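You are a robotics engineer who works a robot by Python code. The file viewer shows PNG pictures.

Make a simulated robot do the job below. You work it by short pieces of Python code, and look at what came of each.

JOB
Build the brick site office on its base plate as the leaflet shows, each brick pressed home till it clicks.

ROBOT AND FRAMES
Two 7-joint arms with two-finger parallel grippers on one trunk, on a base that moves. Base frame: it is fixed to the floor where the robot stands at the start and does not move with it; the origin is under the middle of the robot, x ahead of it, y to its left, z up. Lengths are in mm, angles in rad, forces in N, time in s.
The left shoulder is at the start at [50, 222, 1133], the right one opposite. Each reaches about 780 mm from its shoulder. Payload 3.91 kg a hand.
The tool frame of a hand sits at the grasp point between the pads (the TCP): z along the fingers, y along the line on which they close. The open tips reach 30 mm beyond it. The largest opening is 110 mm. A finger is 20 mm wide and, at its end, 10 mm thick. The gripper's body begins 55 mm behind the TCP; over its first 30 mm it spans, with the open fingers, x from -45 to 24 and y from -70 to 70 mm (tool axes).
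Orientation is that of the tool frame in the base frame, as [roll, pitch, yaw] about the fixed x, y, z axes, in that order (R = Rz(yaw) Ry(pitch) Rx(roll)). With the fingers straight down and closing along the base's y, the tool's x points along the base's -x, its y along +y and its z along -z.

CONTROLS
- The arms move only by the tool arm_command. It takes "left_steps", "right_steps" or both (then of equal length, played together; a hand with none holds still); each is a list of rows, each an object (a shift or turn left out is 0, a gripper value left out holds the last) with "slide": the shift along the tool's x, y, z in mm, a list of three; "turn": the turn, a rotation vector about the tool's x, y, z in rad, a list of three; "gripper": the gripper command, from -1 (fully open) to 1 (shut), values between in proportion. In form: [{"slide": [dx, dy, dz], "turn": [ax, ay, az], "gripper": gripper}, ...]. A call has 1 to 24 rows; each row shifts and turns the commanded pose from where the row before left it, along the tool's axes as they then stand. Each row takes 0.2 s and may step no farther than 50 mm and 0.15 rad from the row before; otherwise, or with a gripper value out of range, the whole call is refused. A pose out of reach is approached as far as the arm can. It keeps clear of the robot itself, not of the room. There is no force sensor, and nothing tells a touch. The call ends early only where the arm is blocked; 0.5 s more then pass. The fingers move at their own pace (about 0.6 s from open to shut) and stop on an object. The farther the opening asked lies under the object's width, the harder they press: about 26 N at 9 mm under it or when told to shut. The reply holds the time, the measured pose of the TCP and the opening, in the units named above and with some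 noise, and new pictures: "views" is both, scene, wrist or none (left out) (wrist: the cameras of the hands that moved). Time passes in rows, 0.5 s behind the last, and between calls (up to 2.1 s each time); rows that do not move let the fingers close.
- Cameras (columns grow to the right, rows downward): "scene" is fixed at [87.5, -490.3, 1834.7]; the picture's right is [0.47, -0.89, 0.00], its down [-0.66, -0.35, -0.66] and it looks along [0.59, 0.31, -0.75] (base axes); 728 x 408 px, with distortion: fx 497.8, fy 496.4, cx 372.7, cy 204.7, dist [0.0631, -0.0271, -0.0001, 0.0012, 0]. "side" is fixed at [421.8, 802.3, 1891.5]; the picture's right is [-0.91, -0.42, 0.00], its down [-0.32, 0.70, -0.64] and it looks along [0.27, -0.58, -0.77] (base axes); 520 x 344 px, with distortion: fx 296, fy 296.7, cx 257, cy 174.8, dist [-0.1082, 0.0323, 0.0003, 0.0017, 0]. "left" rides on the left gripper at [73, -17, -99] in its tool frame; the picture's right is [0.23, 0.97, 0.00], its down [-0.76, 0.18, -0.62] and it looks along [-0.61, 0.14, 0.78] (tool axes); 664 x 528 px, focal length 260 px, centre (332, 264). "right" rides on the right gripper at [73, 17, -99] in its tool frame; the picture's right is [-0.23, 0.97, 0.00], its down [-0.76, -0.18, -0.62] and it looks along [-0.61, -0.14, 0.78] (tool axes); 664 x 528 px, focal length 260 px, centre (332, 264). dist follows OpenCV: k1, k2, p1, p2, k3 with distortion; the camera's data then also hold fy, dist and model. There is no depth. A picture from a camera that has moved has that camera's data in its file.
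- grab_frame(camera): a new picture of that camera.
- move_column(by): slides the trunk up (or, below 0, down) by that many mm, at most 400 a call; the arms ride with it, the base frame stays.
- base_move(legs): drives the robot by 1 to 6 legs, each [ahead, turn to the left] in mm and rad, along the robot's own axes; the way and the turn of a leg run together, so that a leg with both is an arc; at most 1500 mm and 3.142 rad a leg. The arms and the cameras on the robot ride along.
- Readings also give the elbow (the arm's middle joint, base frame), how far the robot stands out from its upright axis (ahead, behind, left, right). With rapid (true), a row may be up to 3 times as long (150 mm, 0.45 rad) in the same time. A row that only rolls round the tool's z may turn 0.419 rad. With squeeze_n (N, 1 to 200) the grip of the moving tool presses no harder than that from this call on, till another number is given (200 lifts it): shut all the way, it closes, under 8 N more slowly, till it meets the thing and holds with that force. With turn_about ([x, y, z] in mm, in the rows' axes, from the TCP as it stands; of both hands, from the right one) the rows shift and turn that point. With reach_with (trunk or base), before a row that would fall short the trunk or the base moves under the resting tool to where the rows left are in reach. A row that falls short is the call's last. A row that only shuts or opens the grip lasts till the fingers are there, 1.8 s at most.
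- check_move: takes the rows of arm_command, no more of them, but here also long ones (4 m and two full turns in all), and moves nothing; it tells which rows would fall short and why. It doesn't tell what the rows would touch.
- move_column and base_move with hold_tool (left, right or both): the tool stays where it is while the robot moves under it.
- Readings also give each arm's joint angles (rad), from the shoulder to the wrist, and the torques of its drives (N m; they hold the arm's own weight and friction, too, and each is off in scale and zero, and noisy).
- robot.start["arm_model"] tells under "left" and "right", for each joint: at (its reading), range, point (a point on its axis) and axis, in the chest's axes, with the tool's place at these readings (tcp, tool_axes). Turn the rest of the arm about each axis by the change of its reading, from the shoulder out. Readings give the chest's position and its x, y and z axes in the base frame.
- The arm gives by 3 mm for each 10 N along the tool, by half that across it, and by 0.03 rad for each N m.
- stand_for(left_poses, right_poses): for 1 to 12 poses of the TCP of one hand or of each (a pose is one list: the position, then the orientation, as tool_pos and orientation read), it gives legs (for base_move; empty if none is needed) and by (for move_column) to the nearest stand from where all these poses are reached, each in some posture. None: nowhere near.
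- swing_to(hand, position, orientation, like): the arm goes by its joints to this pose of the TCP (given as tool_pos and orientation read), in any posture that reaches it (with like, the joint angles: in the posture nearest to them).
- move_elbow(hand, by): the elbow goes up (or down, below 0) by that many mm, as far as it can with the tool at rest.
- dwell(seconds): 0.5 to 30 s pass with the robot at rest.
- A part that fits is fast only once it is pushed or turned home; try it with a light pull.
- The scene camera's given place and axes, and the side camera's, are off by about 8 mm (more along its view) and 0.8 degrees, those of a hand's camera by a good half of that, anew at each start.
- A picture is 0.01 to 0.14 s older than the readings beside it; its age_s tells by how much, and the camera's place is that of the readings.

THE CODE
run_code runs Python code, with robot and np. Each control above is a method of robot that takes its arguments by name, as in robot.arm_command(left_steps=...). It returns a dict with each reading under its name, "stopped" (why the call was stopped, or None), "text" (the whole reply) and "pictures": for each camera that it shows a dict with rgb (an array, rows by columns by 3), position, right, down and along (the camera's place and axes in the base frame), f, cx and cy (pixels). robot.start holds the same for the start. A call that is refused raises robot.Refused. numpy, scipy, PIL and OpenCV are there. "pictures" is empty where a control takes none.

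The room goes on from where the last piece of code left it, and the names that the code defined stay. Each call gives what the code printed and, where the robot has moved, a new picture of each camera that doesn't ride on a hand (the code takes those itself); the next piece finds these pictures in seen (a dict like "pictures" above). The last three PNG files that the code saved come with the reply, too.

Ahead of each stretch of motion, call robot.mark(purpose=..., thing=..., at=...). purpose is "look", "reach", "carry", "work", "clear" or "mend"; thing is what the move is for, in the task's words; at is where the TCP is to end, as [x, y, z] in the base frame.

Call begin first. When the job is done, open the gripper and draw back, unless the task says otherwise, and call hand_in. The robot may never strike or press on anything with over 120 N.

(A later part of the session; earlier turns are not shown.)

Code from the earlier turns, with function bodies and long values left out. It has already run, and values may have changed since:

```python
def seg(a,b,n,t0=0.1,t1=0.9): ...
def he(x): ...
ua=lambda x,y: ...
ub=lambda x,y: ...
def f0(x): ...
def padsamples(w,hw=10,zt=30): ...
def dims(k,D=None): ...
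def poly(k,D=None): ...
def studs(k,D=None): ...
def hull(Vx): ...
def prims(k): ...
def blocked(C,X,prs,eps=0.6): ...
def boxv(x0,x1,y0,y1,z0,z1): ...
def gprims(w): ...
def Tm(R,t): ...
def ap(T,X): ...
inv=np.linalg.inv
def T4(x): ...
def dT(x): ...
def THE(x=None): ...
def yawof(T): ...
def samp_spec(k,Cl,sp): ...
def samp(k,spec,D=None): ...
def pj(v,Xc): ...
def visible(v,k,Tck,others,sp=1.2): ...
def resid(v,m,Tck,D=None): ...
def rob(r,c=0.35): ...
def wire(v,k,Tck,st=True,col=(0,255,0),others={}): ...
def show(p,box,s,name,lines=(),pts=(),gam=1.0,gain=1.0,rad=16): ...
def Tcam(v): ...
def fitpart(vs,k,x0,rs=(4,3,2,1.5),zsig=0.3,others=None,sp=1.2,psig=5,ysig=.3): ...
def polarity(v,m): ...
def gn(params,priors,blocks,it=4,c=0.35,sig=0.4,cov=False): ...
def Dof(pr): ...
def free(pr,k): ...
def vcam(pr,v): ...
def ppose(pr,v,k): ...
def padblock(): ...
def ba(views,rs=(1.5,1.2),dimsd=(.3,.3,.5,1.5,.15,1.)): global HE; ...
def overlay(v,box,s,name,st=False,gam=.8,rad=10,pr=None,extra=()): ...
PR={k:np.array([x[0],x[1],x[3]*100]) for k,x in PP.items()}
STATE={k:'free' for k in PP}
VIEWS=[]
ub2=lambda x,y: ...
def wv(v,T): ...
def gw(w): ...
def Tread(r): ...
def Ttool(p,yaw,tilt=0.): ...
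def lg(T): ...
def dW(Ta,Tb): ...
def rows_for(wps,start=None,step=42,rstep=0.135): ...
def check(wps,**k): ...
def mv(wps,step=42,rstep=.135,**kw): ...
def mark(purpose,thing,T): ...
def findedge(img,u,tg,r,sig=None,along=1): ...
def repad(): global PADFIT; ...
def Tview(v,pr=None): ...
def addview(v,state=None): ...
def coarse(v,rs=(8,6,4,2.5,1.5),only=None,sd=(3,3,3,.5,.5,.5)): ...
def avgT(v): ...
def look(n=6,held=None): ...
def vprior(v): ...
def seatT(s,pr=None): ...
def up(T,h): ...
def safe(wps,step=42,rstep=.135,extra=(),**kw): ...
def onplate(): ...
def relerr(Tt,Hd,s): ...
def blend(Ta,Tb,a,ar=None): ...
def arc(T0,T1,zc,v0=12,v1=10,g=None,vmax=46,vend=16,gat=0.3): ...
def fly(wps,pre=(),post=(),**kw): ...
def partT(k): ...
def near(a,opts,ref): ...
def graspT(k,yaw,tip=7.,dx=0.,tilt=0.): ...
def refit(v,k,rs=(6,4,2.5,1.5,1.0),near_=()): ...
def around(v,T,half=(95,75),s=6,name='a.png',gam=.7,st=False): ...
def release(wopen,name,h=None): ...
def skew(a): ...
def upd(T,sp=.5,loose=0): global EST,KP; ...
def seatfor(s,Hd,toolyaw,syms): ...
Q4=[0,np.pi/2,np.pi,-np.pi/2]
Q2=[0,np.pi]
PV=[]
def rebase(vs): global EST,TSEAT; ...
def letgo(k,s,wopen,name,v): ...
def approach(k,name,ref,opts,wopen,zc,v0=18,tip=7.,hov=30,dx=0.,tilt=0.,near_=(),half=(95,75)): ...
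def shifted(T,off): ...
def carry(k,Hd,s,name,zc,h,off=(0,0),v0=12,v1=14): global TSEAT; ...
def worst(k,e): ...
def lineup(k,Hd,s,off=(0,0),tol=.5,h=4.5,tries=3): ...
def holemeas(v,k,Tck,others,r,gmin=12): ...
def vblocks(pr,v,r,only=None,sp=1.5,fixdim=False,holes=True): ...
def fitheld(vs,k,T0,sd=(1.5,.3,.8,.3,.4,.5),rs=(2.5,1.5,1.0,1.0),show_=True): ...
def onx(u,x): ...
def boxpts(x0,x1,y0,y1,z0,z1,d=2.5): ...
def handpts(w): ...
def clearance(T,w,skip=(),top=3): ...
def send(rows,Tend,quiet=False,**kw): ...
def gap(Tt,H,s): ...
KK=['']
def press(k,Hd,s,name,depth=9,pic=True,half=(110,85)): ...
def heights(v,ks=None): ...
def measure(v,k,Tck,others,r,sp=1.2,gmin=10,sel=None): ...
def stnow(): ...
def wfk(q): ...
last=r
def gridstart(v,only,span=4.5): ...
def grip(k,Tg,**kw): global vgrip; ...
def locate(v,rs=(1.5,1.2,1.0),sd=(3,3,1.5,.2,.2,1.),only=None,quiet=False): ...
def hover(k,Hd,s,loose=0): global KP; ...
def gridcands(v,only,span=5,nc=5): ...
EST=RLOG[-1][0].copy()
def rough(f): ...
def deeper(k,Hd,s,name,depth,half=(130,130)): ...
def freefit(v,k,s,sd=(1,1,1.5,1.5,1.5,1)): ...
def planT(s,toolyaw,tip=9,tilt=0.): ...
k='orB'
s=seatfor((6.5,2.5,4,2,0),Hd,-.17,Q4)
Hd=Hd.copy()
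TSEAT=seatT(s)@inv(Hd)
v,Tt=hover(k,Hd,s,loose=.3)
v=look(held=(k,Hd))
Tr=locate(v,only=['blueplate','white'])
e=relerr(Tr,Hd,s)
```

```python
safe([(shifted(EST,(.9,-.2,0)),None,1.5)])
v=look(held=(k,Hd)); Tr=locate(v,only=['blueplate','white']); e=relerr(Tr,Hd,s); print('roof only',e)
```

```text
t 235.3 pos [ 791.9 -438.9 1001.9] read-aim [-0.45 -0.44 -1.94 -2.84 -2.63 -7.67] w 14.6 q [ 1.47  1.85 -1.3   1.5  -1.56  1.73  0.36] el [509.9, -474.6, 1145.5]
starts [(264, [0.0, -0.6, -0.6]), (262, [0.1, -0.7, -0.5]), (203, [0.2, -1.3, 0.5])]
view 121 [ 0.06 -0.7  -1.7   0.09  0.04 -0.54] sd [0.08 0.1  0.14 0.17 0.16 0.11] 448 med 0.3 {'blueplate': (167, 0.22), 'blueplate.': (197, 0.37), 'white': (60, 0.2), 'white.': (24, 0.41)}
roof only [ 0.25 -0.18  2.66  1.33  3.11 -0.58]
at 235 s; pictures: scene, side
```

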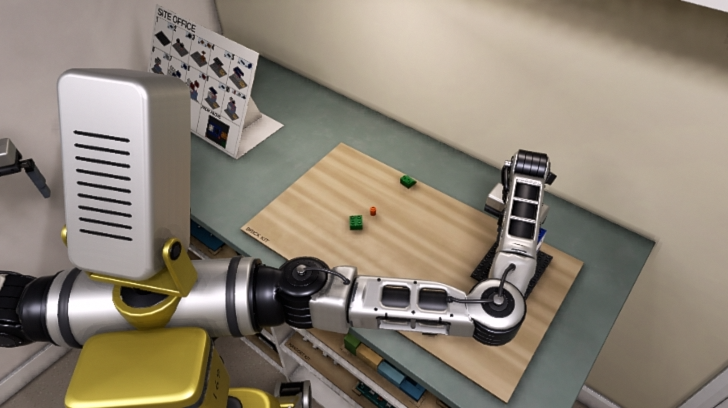

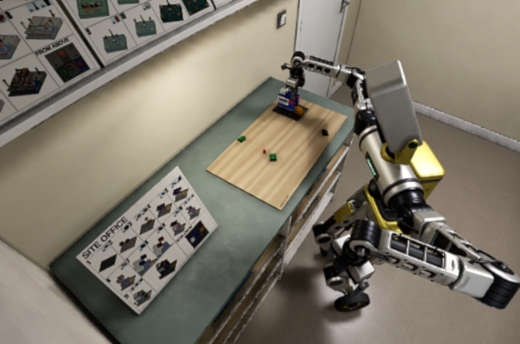

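```python
KP=np.diag([9,9,1,1,1,9.]); upd(Tr,.1); PV.clear()
print(relerr(EST,Hd,s))
v,Tt=press(k,Hd,s,'orange round brick',depth=5.5,half=(70,60))
```

```text
[ 0.36 -0.23  2.66  0.08  0.18 -0.5 ]
t 236.3 pos [ 791.2 -437.7 1000.2] read-aim [-1.94  0.89  4.26 -2.98 -9.7  -7.67] w 14.6 q [ 1.46  1.85 -1.31  1.5  -1.56  1.71  0.36] el [506.3, -476.6, 1149.0]
starts [(540, [0.6, 0.2, -0.6]), (536, [0.5, 0.3, -0.6]), (412, [-1.0, 0.3, -0.6])]
view 122 [ 0.55  0.26 -0.43  0.84 -0.36 -0.61] sd [0.06 0.06 0.1  0.05 0.07 0.07] 785 med 0.26 {'base': (240, 0.22), 'base.': (95, 0.27), 'yellow': (10, 0.2), 'blueplate': (160, 0.26), 'blueplate.': (196, 0.34), 'white': (60, 0.24), 'white.': (24, 0.29)}
  by the old grip [ 0.39 -0.08 -0.28 -6.23  4.96 -0.82] gap 0.4
held orB corr [-0.03 -0.    0.29  0.02 -0.04 -0.  ] sd [0.26 0.17 0.56 0.47 0.48 0.3 ] pos [-0.64 -0.29 38.27] n 58 med 0.21
  refitted [ 0.42 -0.08  0.02 -6.44  5.4  -0.82] gap 0.74
at 236 s; pictures: scene, side, a.png
```

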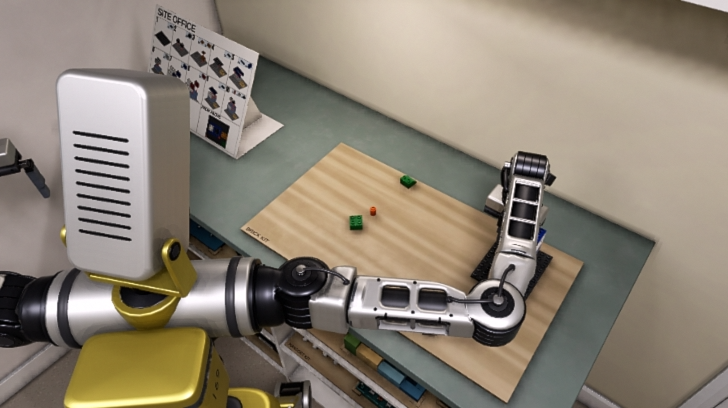

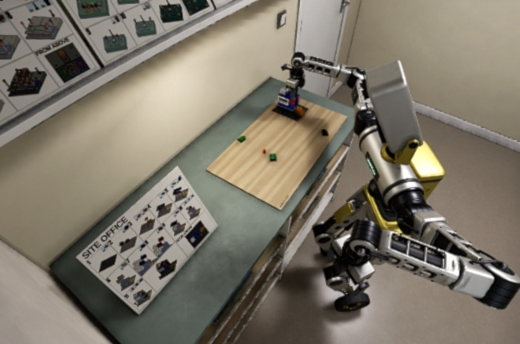

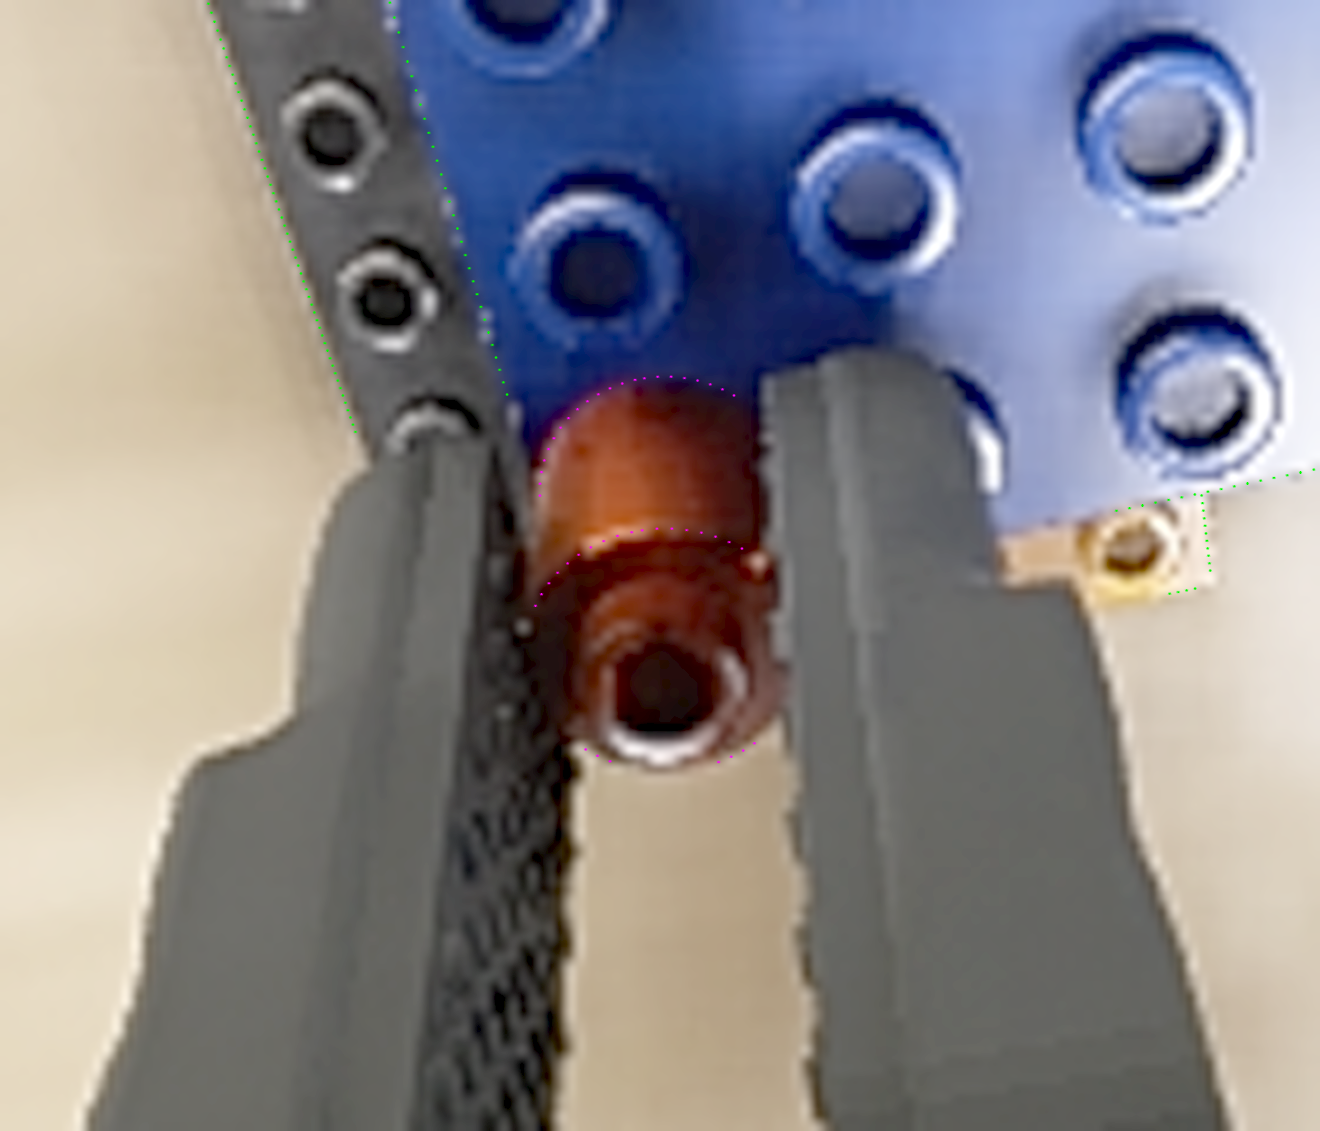

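```python
letgo(k,s,25,'orange round brick',v)
k='kslope'
T=graspT(k,.477,tip=8.5,dx=3.5); w=arc(EST,up(T,30),1034,v0=30,v1=4)+[(T,None)]
c=robot.check_move(right_steps=rows_for(w,step=200,rstep=1))['text']; print(c)
if 'every row' in c:
    Tg=approach(k,'black slope brick',.477,Q2,48,1034,v0=30,tip=8.5,dx=3.5)
    print(np.round(dW(EST,Tg),1))
```

```text
plate [ 812.03 -465.46  297.89] shift [-0.5   0.34 -0.44 -6.17]
every row is in reach
yaw 0.4769229102490269
t 239.7 pos [ 584.2 -357.7  933.3] read-aim [-1.71  1.01 -2.09 -0.95 -1.62  3.08] w 47.5 q [ 1.48  2.48 -1.59  2.44 -1.58  1.47  0.02] el [323.9, -478.5, 1154.6]
refit kslope [ 581.58 -359.92 -267.05] moved [-1.22  0.39 -0.58] view [ 0.04  0.04 -0.22  0.02 -0.02 -0.  ] {'kslope': (216, 0.15), 'kslope.': (19, 0.24)}
[ 0.7 -0.4 29.  -0.2 -0.3  7.6]
at 240 s; pictures: scene, side, c.png
```

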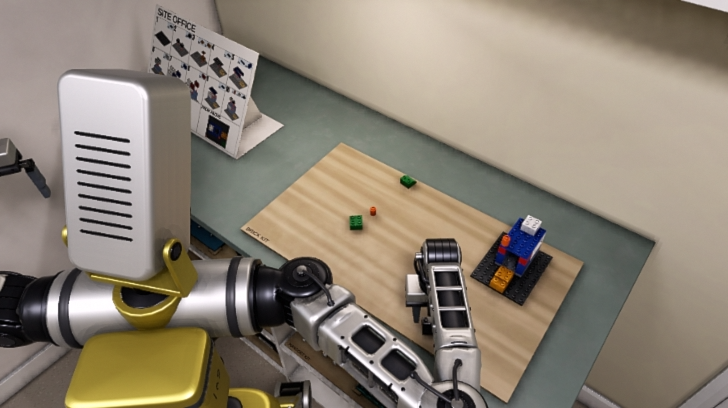

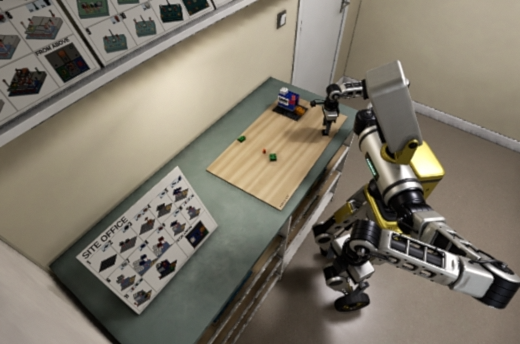

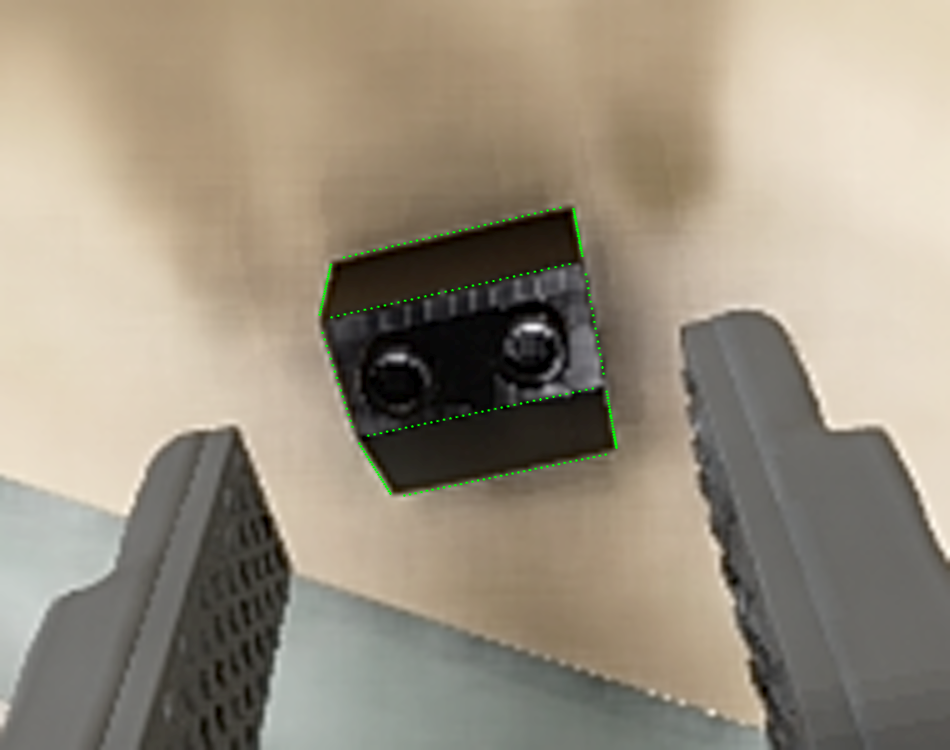

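```python
Hd=grip(k,Tg)
s=(5,4,4,2,0)
TS=seatT(s)@inv(Hd); clearance(TS,41); print(TS[:3,3],yawof(TS))
assert 29<last['right_width']<33 and abs(yawof(TS)+.17)<.1
Hd=carry(k,Hd,s,'black slope brick',1056,12,off=(-3.5,3.5),v0=25,v1=26)
heights(VIEWS[-1],['blueplate','white','orB'])
```

```text
t 241.5 pos [ 584.7 -357.8  904.7] read-aim [ 0.    0.54 -0.69 -2.76 -0.29 -0.14] w 30.5 q [ 1.47  2.46 -1.71  2.42 -1.68  1.38  0.05] el [328.9, -481.1, 1153.6]
held kslope corr [ 0.82 -0.11  0.01  0.    0.03 -0.  ] sd [0.19 0.1  0.35 0.2  0.19 0.28] pos [-4.32 -0.31 38.09] n 204 med 0.2
[('fingers', [(4.1, 'blueplate'), (10.4, 'winB'), (10.5, 'redA')]), ('body', [(69.9, 'orB'), (69.9, 'white'), (89.0, 'blueplate')]), ('camera', [(96.8, 'white'), (116.0, 'blueplate'), (119.1, 'orB')])]
[ 816.32 -466.48 1000.95] -0.1626494530053774
t 244.1 pos [ 818.7 -472.3 1014.3] read-aim [-0.51 -1.8   1.35 -3.11  3.39 -0.34] w 30.5 q [ 0.99  1.79 -0.92  1.23 -1.48  1.69  0.2 ] el [534.6, -460.6, 1169.9]
starts [(601, [-0.2, 0.3, -0.1]), (585, [-0.2, 0.2, -0.1]), (474, [-0.3, -0.6, -0.3])]
view 125 [-0.22  0.19  0.23  0.95 -0.11 -0.08] sd [0.08 0.08 0.15 0.08 0.09 0.09] 802 med 0.21 {'base': (145, 0.28), 'blackB': (28, 0.16), 'grey': (6, 0.13), 'blue6b': (28, 0.19), 'blue2c': (30, 0.98), 'blue6a': (30, 0.46), 'winB': (82, 0.18), 'winA': (84, 0.14), 'blueplate': (123, 0.24), 'blueplate.': (35, 0.39), 'white': (138, 0.16), 'white.': (48, 0.21), 'orB': (25, 0.11)}
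  measured [-3.47  5.96 13.39 -6.53 -4.29  1.13]  filtered [-3.62  6.03 13.26 -0.46 -0.17  0.71]
held kslope corr [ 0.82 -0.1   0.05  0.    0.08  0.01] sd [0.17 0.09 0.31 0.19 0.18 0.27] pos [-4.32 -0.3  38.05] n 386 med 0.24
    blueplate dz -0.09 +- 0.17 tilt [ 0.3 -2.4] n 219
    white dz -0.22 +- 0.25 tilt [ 3.7 -4.5] n 255
    orB dz -0.04 +- 1.51 tilt [-0.2  0.1] n 36
at 244 s; pictures: scene, side, c.png, b.png
```

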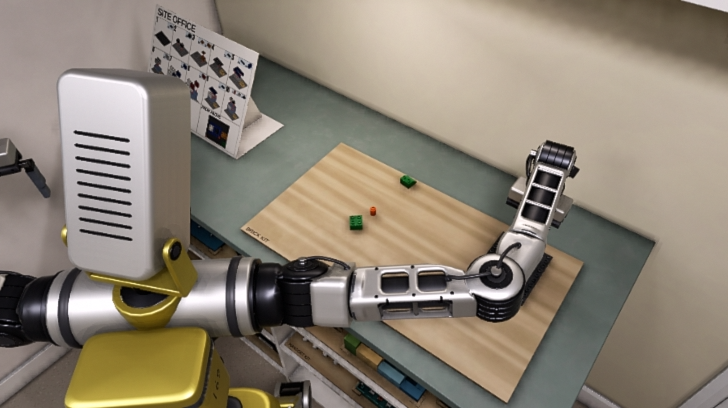

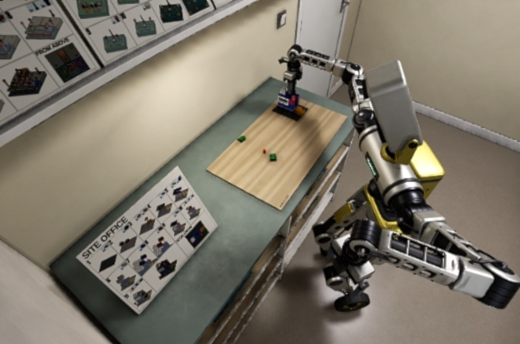

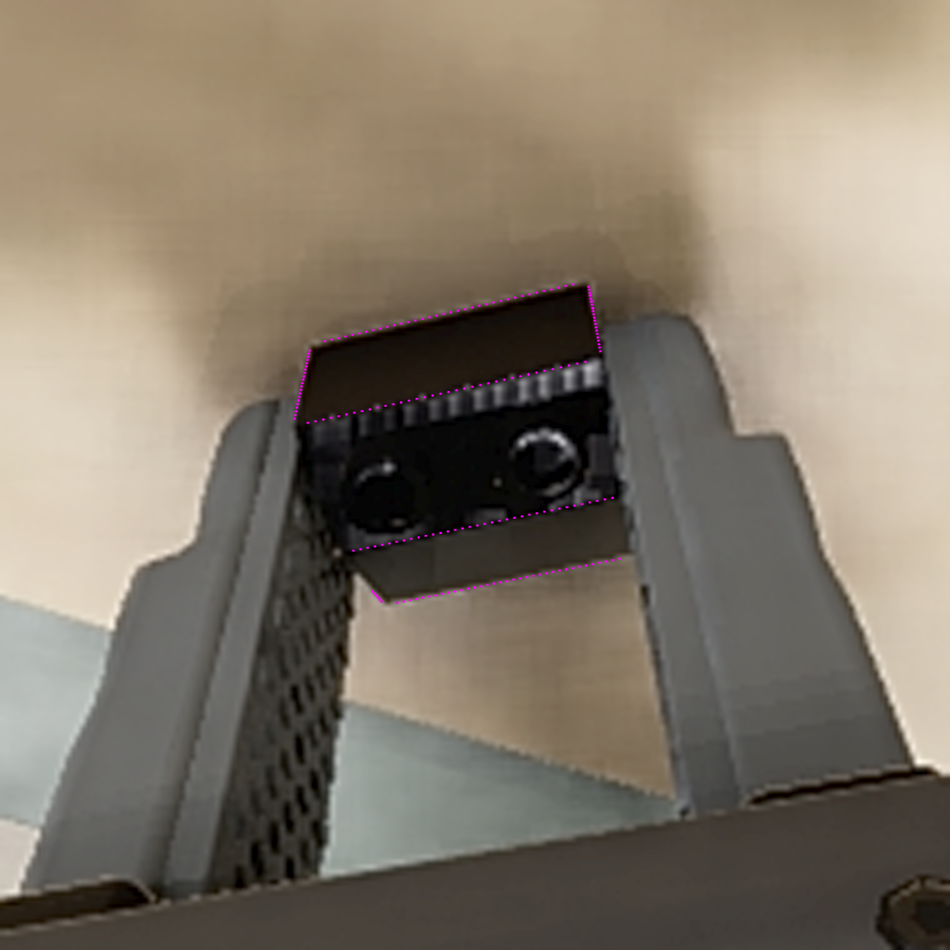

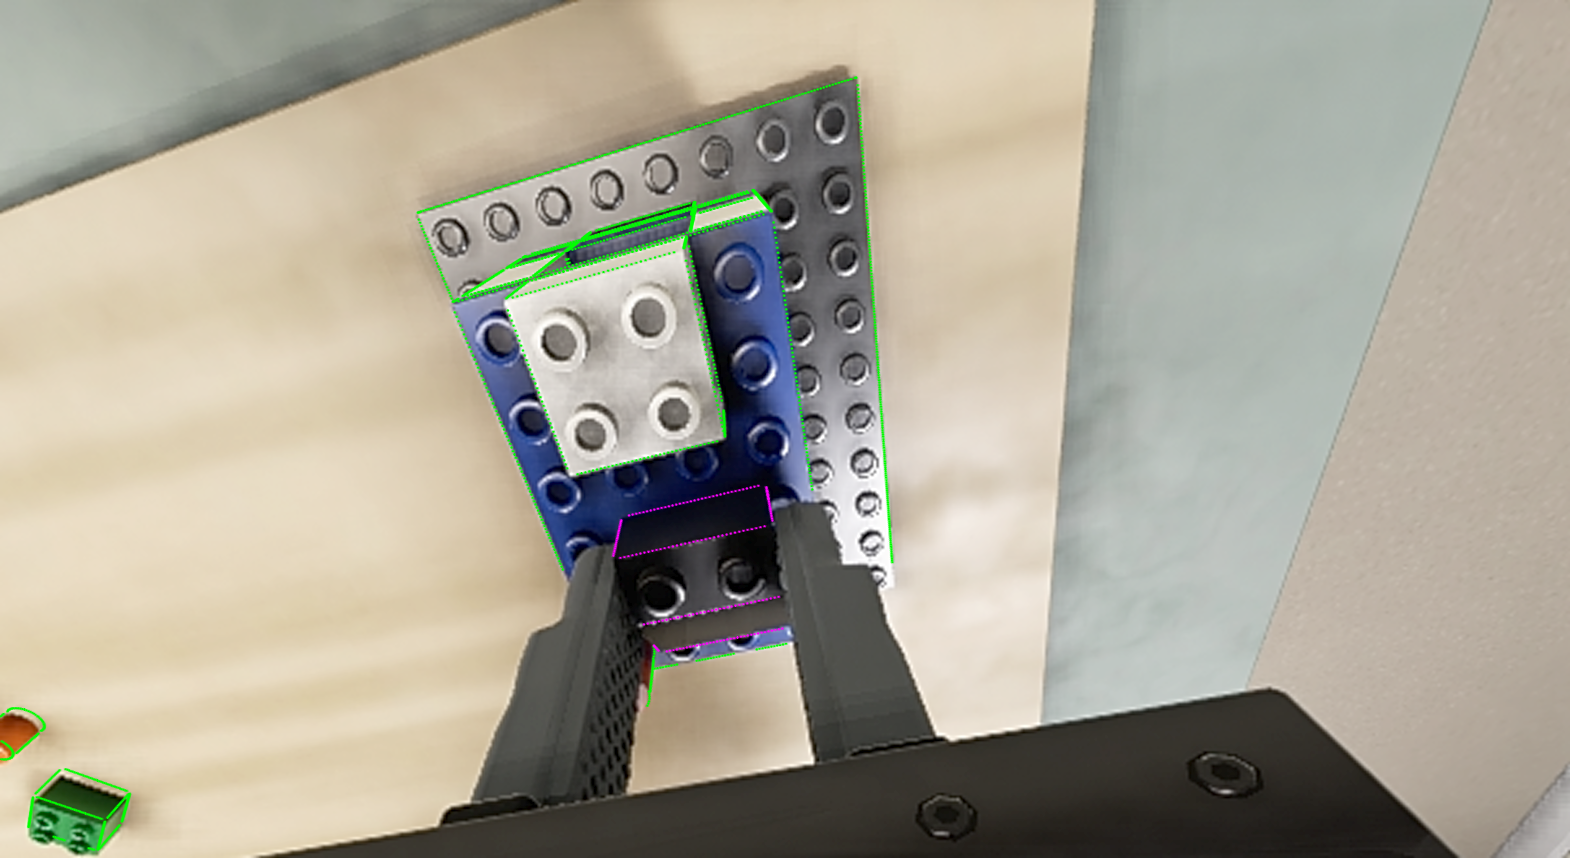

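```python
def lineup2(k,Hd,s,off=(0,0),tol=.8,h=5.3,tries=1):
    for i in range(tries+1):
        o=off if i==0 else (0,0)
        safe([(shifted(TSEAT,(o[0],o[1],h if i==0 else h-.4)),None,9)])
        v,Tt=hover(k,Hd,s); e=relerr(Tt,Hd,s)
        if worst(k,e)<tol: return True
    return False
ok=lineup2(k,Hd,s,off=(0,.3))
print(ok)
if ok:
    v,Tt=press(k,Hd,s,'black slope brick',depth=9.5,half=(90,75))
```

```text
t 244.9 pos [ 817.1 -466.1 1004.4] read-aim [ 0.8   0.67 -1.81 -0.89  4.52 -0.27] w 30.5 q [ 0.99  1.8  -0.96  1.27 -1.46  1.65  0.23] el [528.8, -465.5, 1173.3]
starts [(632, [-0.5, -0.3, -0.2]), (533, [-0.5, -0.7, -0.3]), (396, [-0.8, 0.1, -1.0])]
view 126 [-0.53 -0.36 -0.16  0.88 -0.1  -0.19] sd [0.06 0.06 0.12 0.05 0.09 0.08] 854 med 0.21 {'base': (227, 0.16), 'blackB': (28, 0.13), 'grey': (6, 0.24), 'blue6b': (22, 0.15), 'blue2c': (25, 1.0), 'blue6a': (25, 0.69), 'winB': (82, 0.2), 'winA': (82, 0.17), 'blueplate': (104, 0.41), 'blueplate.': (33, 0.25), 'white': (138, 0.22), 'white.': (48, 0.27), 'orB': (34, 0.23)}
  measured [-0.52 -0.9   4.26 -6.4  -5.21  2.42]  filtered [-0.55 -0.47  4.47 -0.42 -0.32  0.97]
t 245.2 pos [ 817.1 -466.3 1004.6] read-aim [ 0.75  0.18 -1.21 -0.89  4.52 -0.27] w 30.5 q [ 0.99  1.8  -0.96  1.27 -1.46  1.65  0.23] el [528.8, -465.5, 1173.3]
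starts [(644, [-0.9, -0.3, -0.2]), (572, [-0.7, -0.1, -0.6]), (564, [-0.8, -0.6, -0.2])]
view 127 [-0.88 -0.34 -0.25  0.91 -0.01 -0.16] sd [0.06 0.06 0.12 0.05 0.08 0.08] 872 med 0.21 {'base': (227, 0.15), 'blackB': (28, 0.05), 'grey': (6, 0.08), 'blue6b': (31, 0.45), 'blue2c': (22, 1.06), 'blue6a': (26, 0.34), 'winB': (83, 0.21), 'winA': (83, 0.12), 'blueplate': (112, 0.42), 'blueplate.': (34, 0.24), 'white': (138, 0.16), 'white.': (48, 0.25), 'orB': (34, 0.26)}
  measured [-0.24 -0.71  4.55 -6.8  -4.25  2.02]  filtered [-0.3  -0.37  4.61 -0.41 -0.25  0.58]
True
t 246.9 pos [ 814.5 -465.9  999.9] read-aim [-1.85  0.58  8.49 -5.48 -4.86 -3.28] w 30.5 q [ 0.98  1.82 -0.99  1.29 -1.44  1.61  0.23] el [525.6, -464.4, 1170.9]
starts [(763, [0.5, 0.9, -0.2]), (726, [0.5, 0.9, -0.3]), (533, [0.6, 0.7, 0.0])]
view 128 [ 0.51  0.83 -0.65  0.84 -0.06 -0.13] sd [0.06 0.05 0.1  0.05 0.08 0.07] 1055 med 0.19 {'base': (224, 0.18), 'base.': (175, 0.3), 'blackB': (28, 0.16), 'grey': (6, 0.46), 'blue6b': (28, 0.23), 'blue2c': (25, 1.07), 'blue6a': (26, 0.71), 'winB': (82, 0.09), 'winA': (83, 0.2), 'blueplate': (122, 0.18), 'blueplate.': (35, 0.33), 'white': (136, 0.14), 'white.': (48, 0.17), 'orB': (37, 0.17)}
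  by the old grip [ 0.26 -0.03 -0.77 -4.64  6.63 -1.36] gap -0.35
held kslope corr [-0.05  0.03  0.17 -0.05  0.16  0.01] sd [0.23 0.17 0.41 0.46 0.39 0.29] pos [-4.27 -0.27 37.88] n 188 med 0.18
  refitted [ 0.21  0.   -0.6  -5.15  8.23 -1.29] gap -0.27
at 247 s; pictures: scene, side, a.png
```

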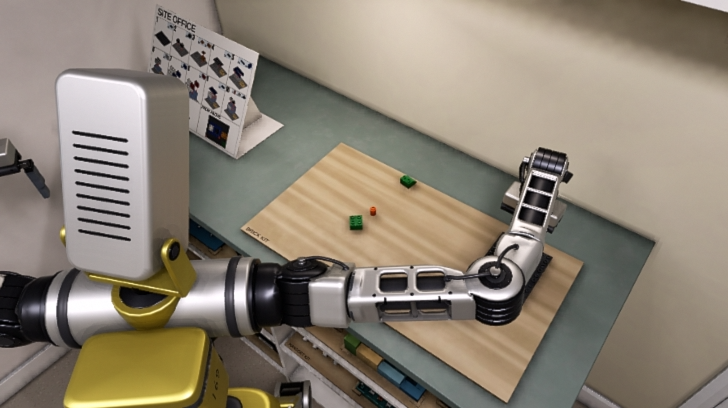

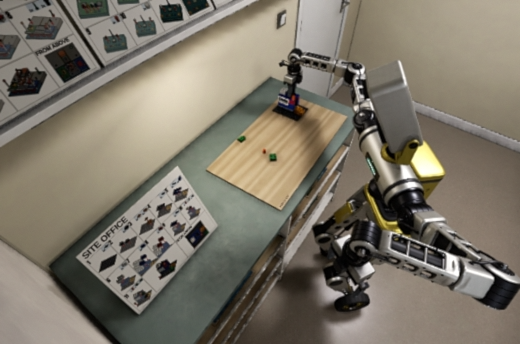

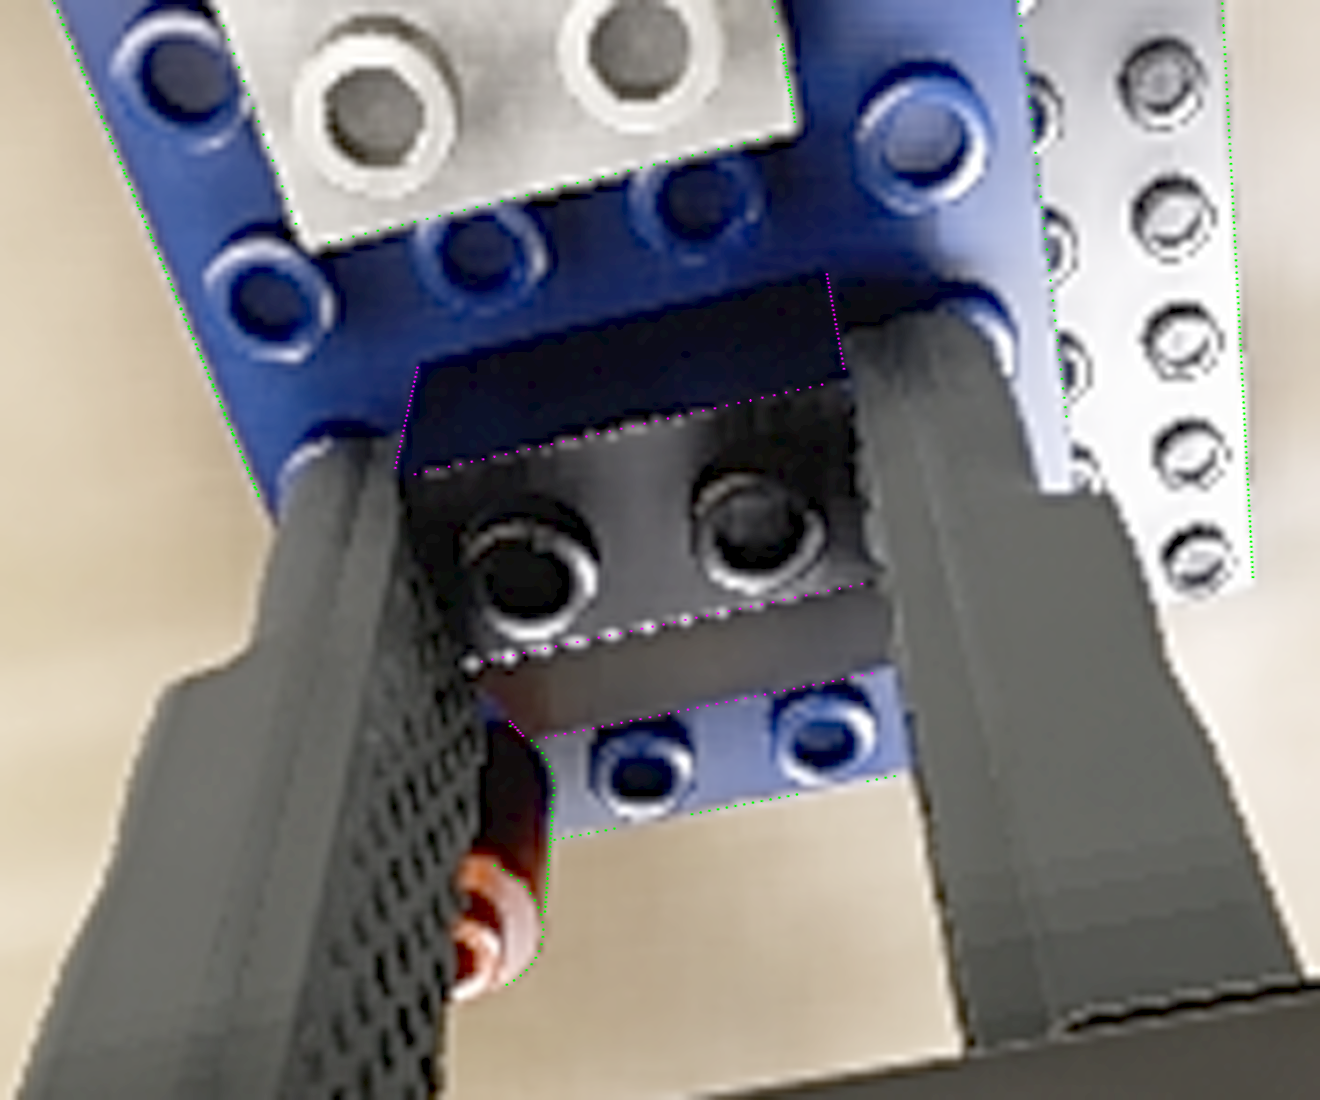

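```python
for a,X in handpts(32).items(): print(a,len(X),X.min(0),X.max(0))
X=handpts(32)['fingers']
for z in np.unique(np.round(X[:,2]))[::2]: 
    m=np.round(X[:,2])==z; print(z,X[m][:,0].min(),X[m][:,0].max(),np.abs(X[m][:,1]).min(),np.abs(X[m][:,1]).max(),end=' | ')
from PIL import Image
im=v['rgb'][170:350,200:460]; Image.fromarray(np.uint8(np.clip(im,0,255))).resize((1300,900),Image.BICUBIC).save('a.png')
print(last['right_width'])
```

```text
fingers 2540 [-11. -36. -55.] [11. 36. 30.]
body 1920 [-45. -70. -85.] [ 24.  70. -55.]
camera 770 [  48.   -8. -125.] [ 98.  42. -82.]
-55.0 -11.0 11.0 16.0 36.0 | -50.0 -11.0 11.0 16.0 36.0 | -45.0 -11.0 11.0 16.0 36.0 | -40.0 -11.0 11.0 16.0 36.0 | -35.0 -11.0 11.0 16.0 36.0 | -30.0 -11.0 11.0 16.0 36.0 | -25.0 -11.0 11.0 16.0 36.0 | -20.0 -11.0 11.0 16.0 36.0 | -15.0 -10.0 10.0 16.0 32.0 | -10.0 -10.0 10.0 16.0 32.0 | -5.0 -10.0 10.0 16.0 32.0 | 0.0 -10.0 10.0 16.0 32.0 | 5.0 -10.0 10.0 16.0 32.0 | 10.0 -10.0 10.0 16.0 32.0 | 15.0 -10.0 10.0 16.0 26.0 | 20.0 -10.0 10.0 16.0 26.0 | 25.0 -10.0 10.0 16.0 26.0 | 30.0 -10.0 10.0 16.0 26.0 | 30.5
at 247 s; pictures: a.png
```

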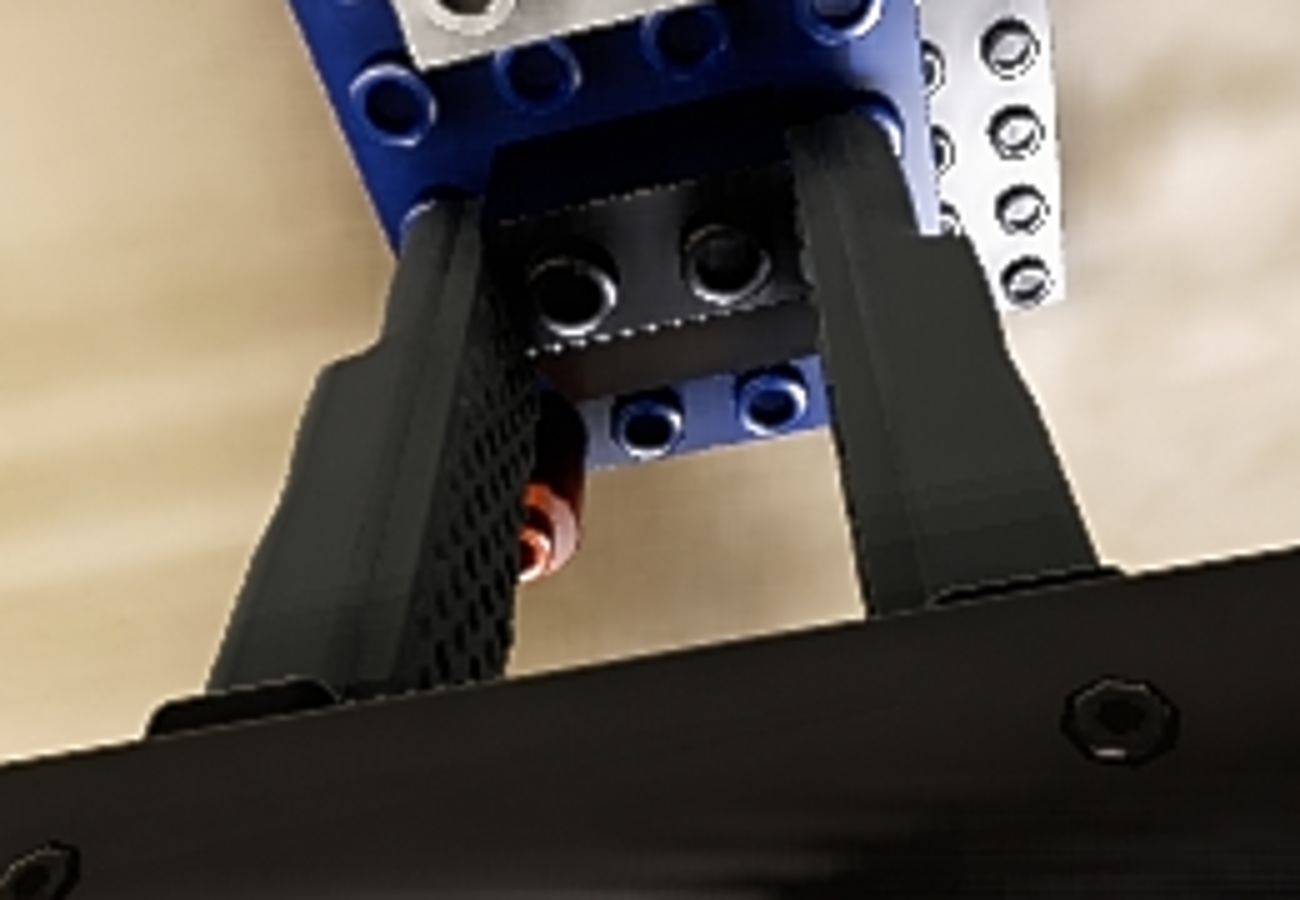

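```python
C=THE()
def onx(px,py,x=10):
    d=C[:3,:3]@np.array([(px-332)/260,(py-264)/260,1]); t=(x-C[0,3])/d[0]; return np.round(C[:3,3]+t*d,1)
for nm,(a,b) in dict(Rtip_in=(788,128),Rtip_out=(865,118),Rstep_in=(920,235),Rstep_out=(970,238),Rmid=(1008,360),Rtop=(1098,560),Lstep_out=(322,370),Lstep_in=(378,348),Lmid=(282,490),Ltop=(208,690)).items():
    print(nm,onx(200+a/5,170+b/5))
ST=dict(STATE); STATE['kslope']=s
y0=PR['base'][2]/100-np.pi
for tilt in (0,.15,-.15):
    T=planT((9,1,0,0,0),y0,tip=8.5,tilt=tilt); print('green',tilt,np.round(T[:3,2],2)); clearance(T,38,skip=('base',))
STATE['green']=(9,1,0,0,0)
T=planT((9-.22,1,1,0,0),y0,tip=8.5); print('gslope'); clearance(T,38,skip=('base','green'))
for ty in (y0,y0+np.pi/2,y0-np.pi/2,y0+np.pi,y0+np.pi/4,y0-np.pi/4,y0-3*np.pi/4):
    T=planT((.5,.5,0,0,0),ty,tip=8.5); print('orange',round(ty,2)); clearance(T,24,skip=('base','orA'))
STATE.clear(); STATE.update(ST)
```

```text
Rtip_in [10.  16.3 27.7]
Rtip_out [10.  24.  26.1]
Rstep_in [10.  25.5  1. ]
Rstep_out [10.  29.4 -1.2]
Rmid [ 10.   28.7 -19.3]
Rtop [ 10.   29.5 -41.1]
Lstep_out [ 10.  -28.8  -0.9]
Lstep_in [ 10.  -23.7   0.9]
Lmid [ 10.  -28.6 -18. ]
Ltop [ 10.  -28.9 -39.1]
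green 0 [-0. -0. -1.]
[('fingers', [(-1.1, 'yplate'), (3.3, 'yellow'), (21.3, 'blue2a')]), ('body', [(8.3, 'blueplate'), (8.3, 'orB'), (10.4, 'redA')]), ('camera', [(7.7, 'kslope'), (7.7, 'orB'), (7.7, 'white')])]
green 0.15 [ 0.15 -0.02 -0.99]
[('fingers', [(-0.6, 'yplate'), (3.3, 'yellow'), (22.6, 'blackA')]), ('body', [(21.2, 'orB'), (21.4, 'blueplate'), (23.0, 'redA')]), ('camera', [(13.7, 'orB'), (16.2, 'kslope'), (26.5, 'white')])]
green -0.15 [-0.15  0.02 -0.99]
[('fingers', [(-2.7, 'yplate'), (3.3, 'yellow'), (8.7, 'blueplate')]), ('body', [(-5.7, 'orB'), (-4.2, 'blueplate'), (1.8, 'redA')]), ('camera', [(-8.2, 'white'), (-2.6, 'kslope'), (11.0, 'blueplate')])]
gslope
[('fingers', [(3.3, 'yplate'), (5.6, 'yellow'), (17.7, 'blueplate')]), ('body', [(4.7, 'orB'), (19.7, 'blueplate'), (20.7, 'kslope')]), ('camera', [(26.9, 'kslope'), (26.9, 'white'), (27.2, 'orB')])]
orange -0.16
[('fingers', [(-2.7, 'blueplate'), (-2.7, 'winA'), (-1.7, 'blue6a')]), ('body', [(-3.9, 'white'), (-0.1, 'blueplate'), (6.3, 'winA')]), ('camera', [(56.8, 'white'), (62.4, 'blueplate'), (65.4, 'winA')])]
orange 1.41
[('fingers', [(13.3, 'blueplate'), (13.3, 'winA'), (14.3, 'blue6a')]), ('body', [(-4.7, 'kslope'), (-4.7, 'white'), (-0.1, 'blueplate')]), ('camera', [(77.1, 'blueplate'), (79.6, 'winA'), (88.6, 'white')])]
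orange -1.73
[('fingers', [(13.3, 'blueplate'), (13.3, 'winA'), (14.3, 'blue6a')]), ('body', [(0.3, 'blueplate'), (6.3, 'winA'), (6.7, 'redB')]), ('camera', [(7.7, 'white'), (16.2, 'kslope'), (26.9, 'blueplate')])]
orange 2.98
[('fingers', [(-2.7, 'blueplate'), (-2.7, 'winA'), (-1.7, 'blue6a')]), ('body', [(-10.7, 'white'), (-0.1, 'blueplate'), (6.3, 'winA')]), ('camera', [(18.0, 'orB'), (31.4, 'blueplate'), (33.2, 'kslope')])]
orange 0.62
[('fingers', [(12.0, 'blueplate'), (12.0, 'winA'), (13.0, 'blue6a')]), ('body', [(-7.1, 'white'), (-0.1, 'blueplate'), (6.3, 'winA')]), ('camera', [(76.0, 'blueplate'), (78.4, 'winA'), (82.7, 'white')])]
orange -0.95
[('fingers', [(-6.1, 'winA'), (-5.1, 'blueplate'), (-2.6, 'blue6a')]), ('body', [(-10.7, 'white'), (-0.4, 'kslope'), (-0.1, 'blueplate')]), ('camera', [(14.7, 'white'), (29.7, 'blueplate'), (36.6, 'winB')])]
orange -2.52
[('fingers', [(12.0, 'blueplate'), (12.0, 'winA'), (13.0, 'blue6a')]), ('body', [(0.2, 'blueplate'), (6.3, 'winA'), (10.3, 'white')]), ('camera', [(7.7, 'kslope'), (7.7, 'orB'), (7.7, 'white')])]
at 247 s; pictures: none, as the robot has not moved
```

```python
def press2(k,Hd,s,name,depth=9,half=(90,75),only=None):
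    mark('work',name,TSEAT); KK[0]=k
    z=TSEAT[:3,2]; e=np.array([0,0,-1.]); d=e+z*(z@e); d=d/abs(d[2])*depth
    Td=TSEAT.copy(); Td[:3,3]+=d
    safe(([(up(TSEAT,1),None,1.8)] if relerr(EST,Hd,s)[2]>1.5 else [])+[(Td,None,3)])
    v=look(held=(k,Hd)); Tt=locate(v,only=only or onplate(),sd=(2,2,2.5,.3,.3,.4))
    print('  by the old grip',relerr(Tt,Hd,s),'gap',gap(Tt,Hd,s))
    H2=fitheld([v],k,Hd,sd=(.3,.3,1.5,.5,.5,.3)); print('  refitted',relerr(Tt,H2,s),'gap',gap(Tt,H2,s))
    around(v,Tt@Hd,half=half,s=660/half[0],gam=.55)
    return v,Tt
letgo(k,s,41,'black slope brick',v)
k='green'
T=graspT(k,.545,tip=9.5,tilt=.16); clearance(T,48,skip=(k,))
Tg=approach(k,'green 2x2 brick',.545,Q4,48,1045,v0=33,tip=9.5,tilt=.16,near_=('orA',))
print(np.round(dW(EST,Tg),1)); clearance(Tg,48,skip=(k,))
```

```text
plate [ 812.26 -465.25  297.79] shift [ 0.22  0.21 -0.46 -1.42]
[('fingers', [(17.4, 'orA'), (149.2, 'gslope'), (259.4, 'base')]), ('body', [(75.1, 'orA'), (147.2, 'gslope'), (225.0, 'base')]), ('camera', [(104.5, 'orA'), (150.1, 'gslope'), (310.3, 'base')])]
yaw 0.5450412978879648
t 251.1 pos [754.4 -90.8 932.1] read-aim [ 1.14 -0.7  -3.9  -1.05  2.87 -0.95] w 47.5 q [ 0.94  1.23 -0.89  2.08 -1.82  1.62  0.76] el [637.6, -374.8, 1075.2]
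refit green [ 756.06  -88.12 -102.19] moved [-1.29 -0.5   0.38] view [ 0.01 -0.08 -0.09  0.01  0.02  0.  ] {'green': (167, 0.09), 'green.': (48, 0.23), 'orA': (110, 0.27), 'orA.': (12, 0.16)}
[ 1.4  0.3 28.  -0.4  0.2 -3.9]
[('fingers', [(18.8, 'orA'), (150.3, 'gslope'), (258.9, 'base')]), ('body', [(75.3, 'orA'), (148.1, 'gslope'), (224.5, 'base')]), ('camera', [(104.5, 'orA'), (150.9, 'gslope'), (309.8, 'base')])]
at 251 s; pictures: scene, side, c.png
```

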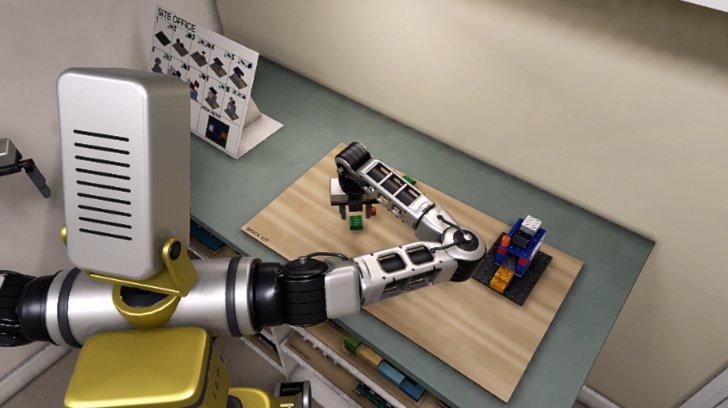

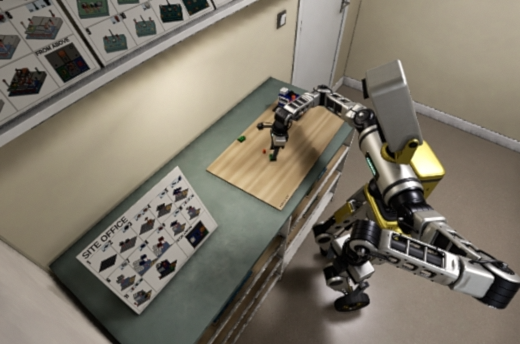

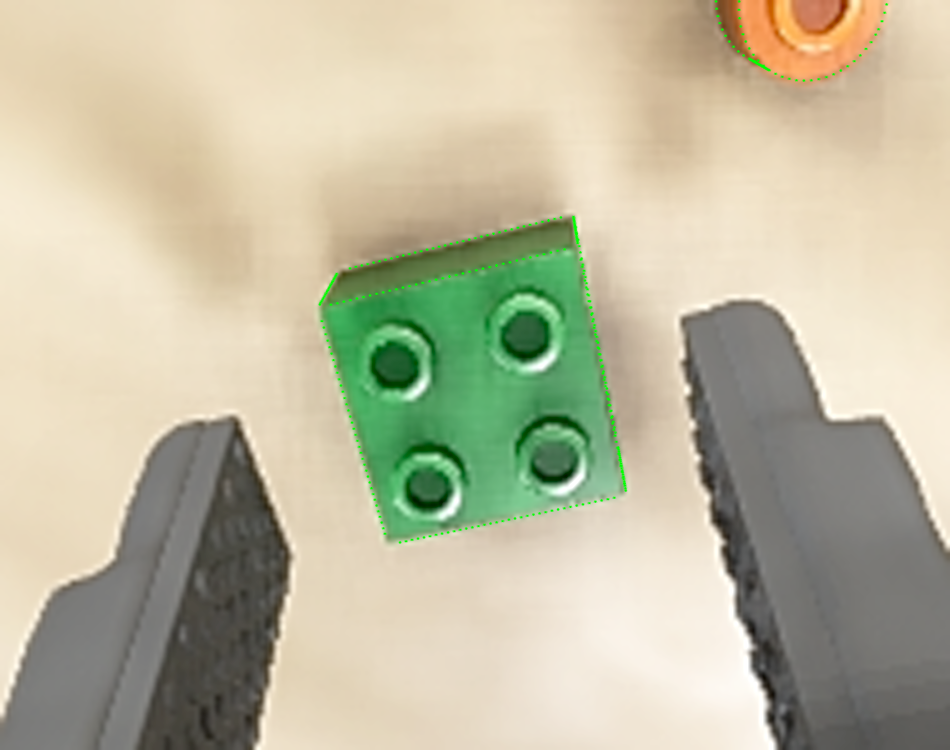

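```python
def boxpts(lo,hi,st=4):
    g=[np.linspace(a,b,max(2,int(np.ceil((b-a)/st))+1)) for a,b in zip(lo,hi)]
    P=np.stack(np.meshgrid(*g,indexing='ij'),-1).reshape(-1,3)
    m=((P==np.array(lo))|(P==np.array(hi))).any(1); return P[m]
def handpts(w):
    f=[]
    for sg in (1,-1):
        for lo,hi in (((-10,w/2,4),(10,w/2+10,32)),((-11,w/2,-55),(11,w/2+15.5,4))):
            P=boxpts(lo,hi,3); P[:,1]*=sg; f.append(P)
    return dict(fingers=np.vstack(f),body=boxpts((-45,-70,-85),(24,70,-55),5),upper=boxpts((-55,-80,-130),(55,80,-85),8),camera=boxpts((48,-8,-125),(98,42,-78),5))
def minclear(T,w,skip=(),held=None):
    H=handpts(w)
    if held: 
        _,a,b,h=dims(held[0]); H['held']=ap(held[1],boxpts((-a,-b,0),(a,b,h),4))
    out={}
    for part,X in H.items():
        Xw=ap(T,X); best=(1e9,'')
        for n in STATE:
            if n in skip: continue
            Tn=ppose(PR,{'state':STATE},n); _,a,b,h=dims(n)
            q=np.abs(ap(inv(Tn),Xw)-[0,0,(h+4)/2])-[a,b,(h+4)/2]
            d=float((np.linalg.norm(np.maximum(q,0),axis=1)+np.minimum(q.max(1),0)).min()); best=min(best,(round(d,1),n))
        out[part]=best
    return out
def pathclear(wps,w,skip=(),held=None,n=7):
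    for i,q in list(enumerate(wps))[-n:]: print(i,np.round(q[0][:3,3]),minclear(q[0],w,skip,held))
Hd=grip(k,Tg)
s=seatfor((9,1,0,0,0),Hd,-.17,Q4)
TS=seatT(s)@inv(Hd); print(s,TS[:3,3],yawof(TS),minclear(TS,37,('base',)))
pathclear(arc(EST,shifted(TS,(6,-6,13)),975,v0=30,v1=16),31,held=(k,Hd))
```

```text
t 252.6 pos [751.2 -91.  905.6] read-aim [-0.79 -0.38 -0.4  -1.06  2.87 -6.8 ] w 30.6 q [ 0.88  1.23 -0.92  2.08 -1.87  1.55  0.77] el [636.8, -379.2, 1070.9]
held green corr [ 0.03  0.25 -0.06  0.02 -0.    0.08] sd [0.08 0.11 0.31 0.19 0.19 0.26] pos [-1.27 -0.17 38.79] n 203 med 0.1
(9, 1, 0, 0, 1.5707963267948966) [ 752.22 -406.85  911.8 ] -0.16444928015667523 {'fingers': (3.6, 'yellow'), 'body': (21.9, 'orB'), 'upper': (17.4, 'orB'), 'camera': (10.4, 'orB')}
4 [ 750. -219.  975.] {'fingers': (102.7, 'orA'), 'body': (147.9, 'orB'), 'upper': (150.1, 'orB'), 'camera': (191.5, 'orA'), 'held': (101.8, 'orA')}
5 [ 749. -262.  975.] {'fingers': (120.7, 'base'), 'body': (110.7, 'orB'), 'upper': (118.3, 'orB'), 'camera': (150.3, 'orB'), 'held': (125.6, 'base')}
6 [ 749. -304.  975.] {'fingers': (88.1, 'base'), 'body': (75.3, 'orB'), 'upper': (91.7, 'orB'), 'camera': (112.8, 'orB'), 'held': (91.3, 'base')}
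7 [ 748. -346.  975.] {'fingers': (58.4, 'orB'), 'body': (54.3, 'orB'), 'upper': (80.2, 'orB'), 'camera': (83.8, 'orB'), 'held': (65.5, 'base')}
8 [ 747. -386.  967.] {'fingers': (31.1, 'blue2a'), 'body': (47.1, 'orB'), 'upper': (72.6, 'orB'), 'camera': (65.7, 'orB'), 'held': (32.4, 'blue2a')}
9 [ 747. -400.  943.] {'fingers': (15.9, 'yplate'), 'body': (31.6, 'orB'), 'upper': (49.4, 'orB'), 'camera': (42.3, 'orB'), 'held': (22.8, 'yplate')}
10 [ 747. -400.  925.] {'fingers': (12.6, 'yellow'), 'body': (27.9, 'orB'), 'upper': (31.3, 'orB'), 'camera': (24.2, 'orB'), 'held': (9.0, 'base')}
at 253 s; pictures: scene, side, c.png
```

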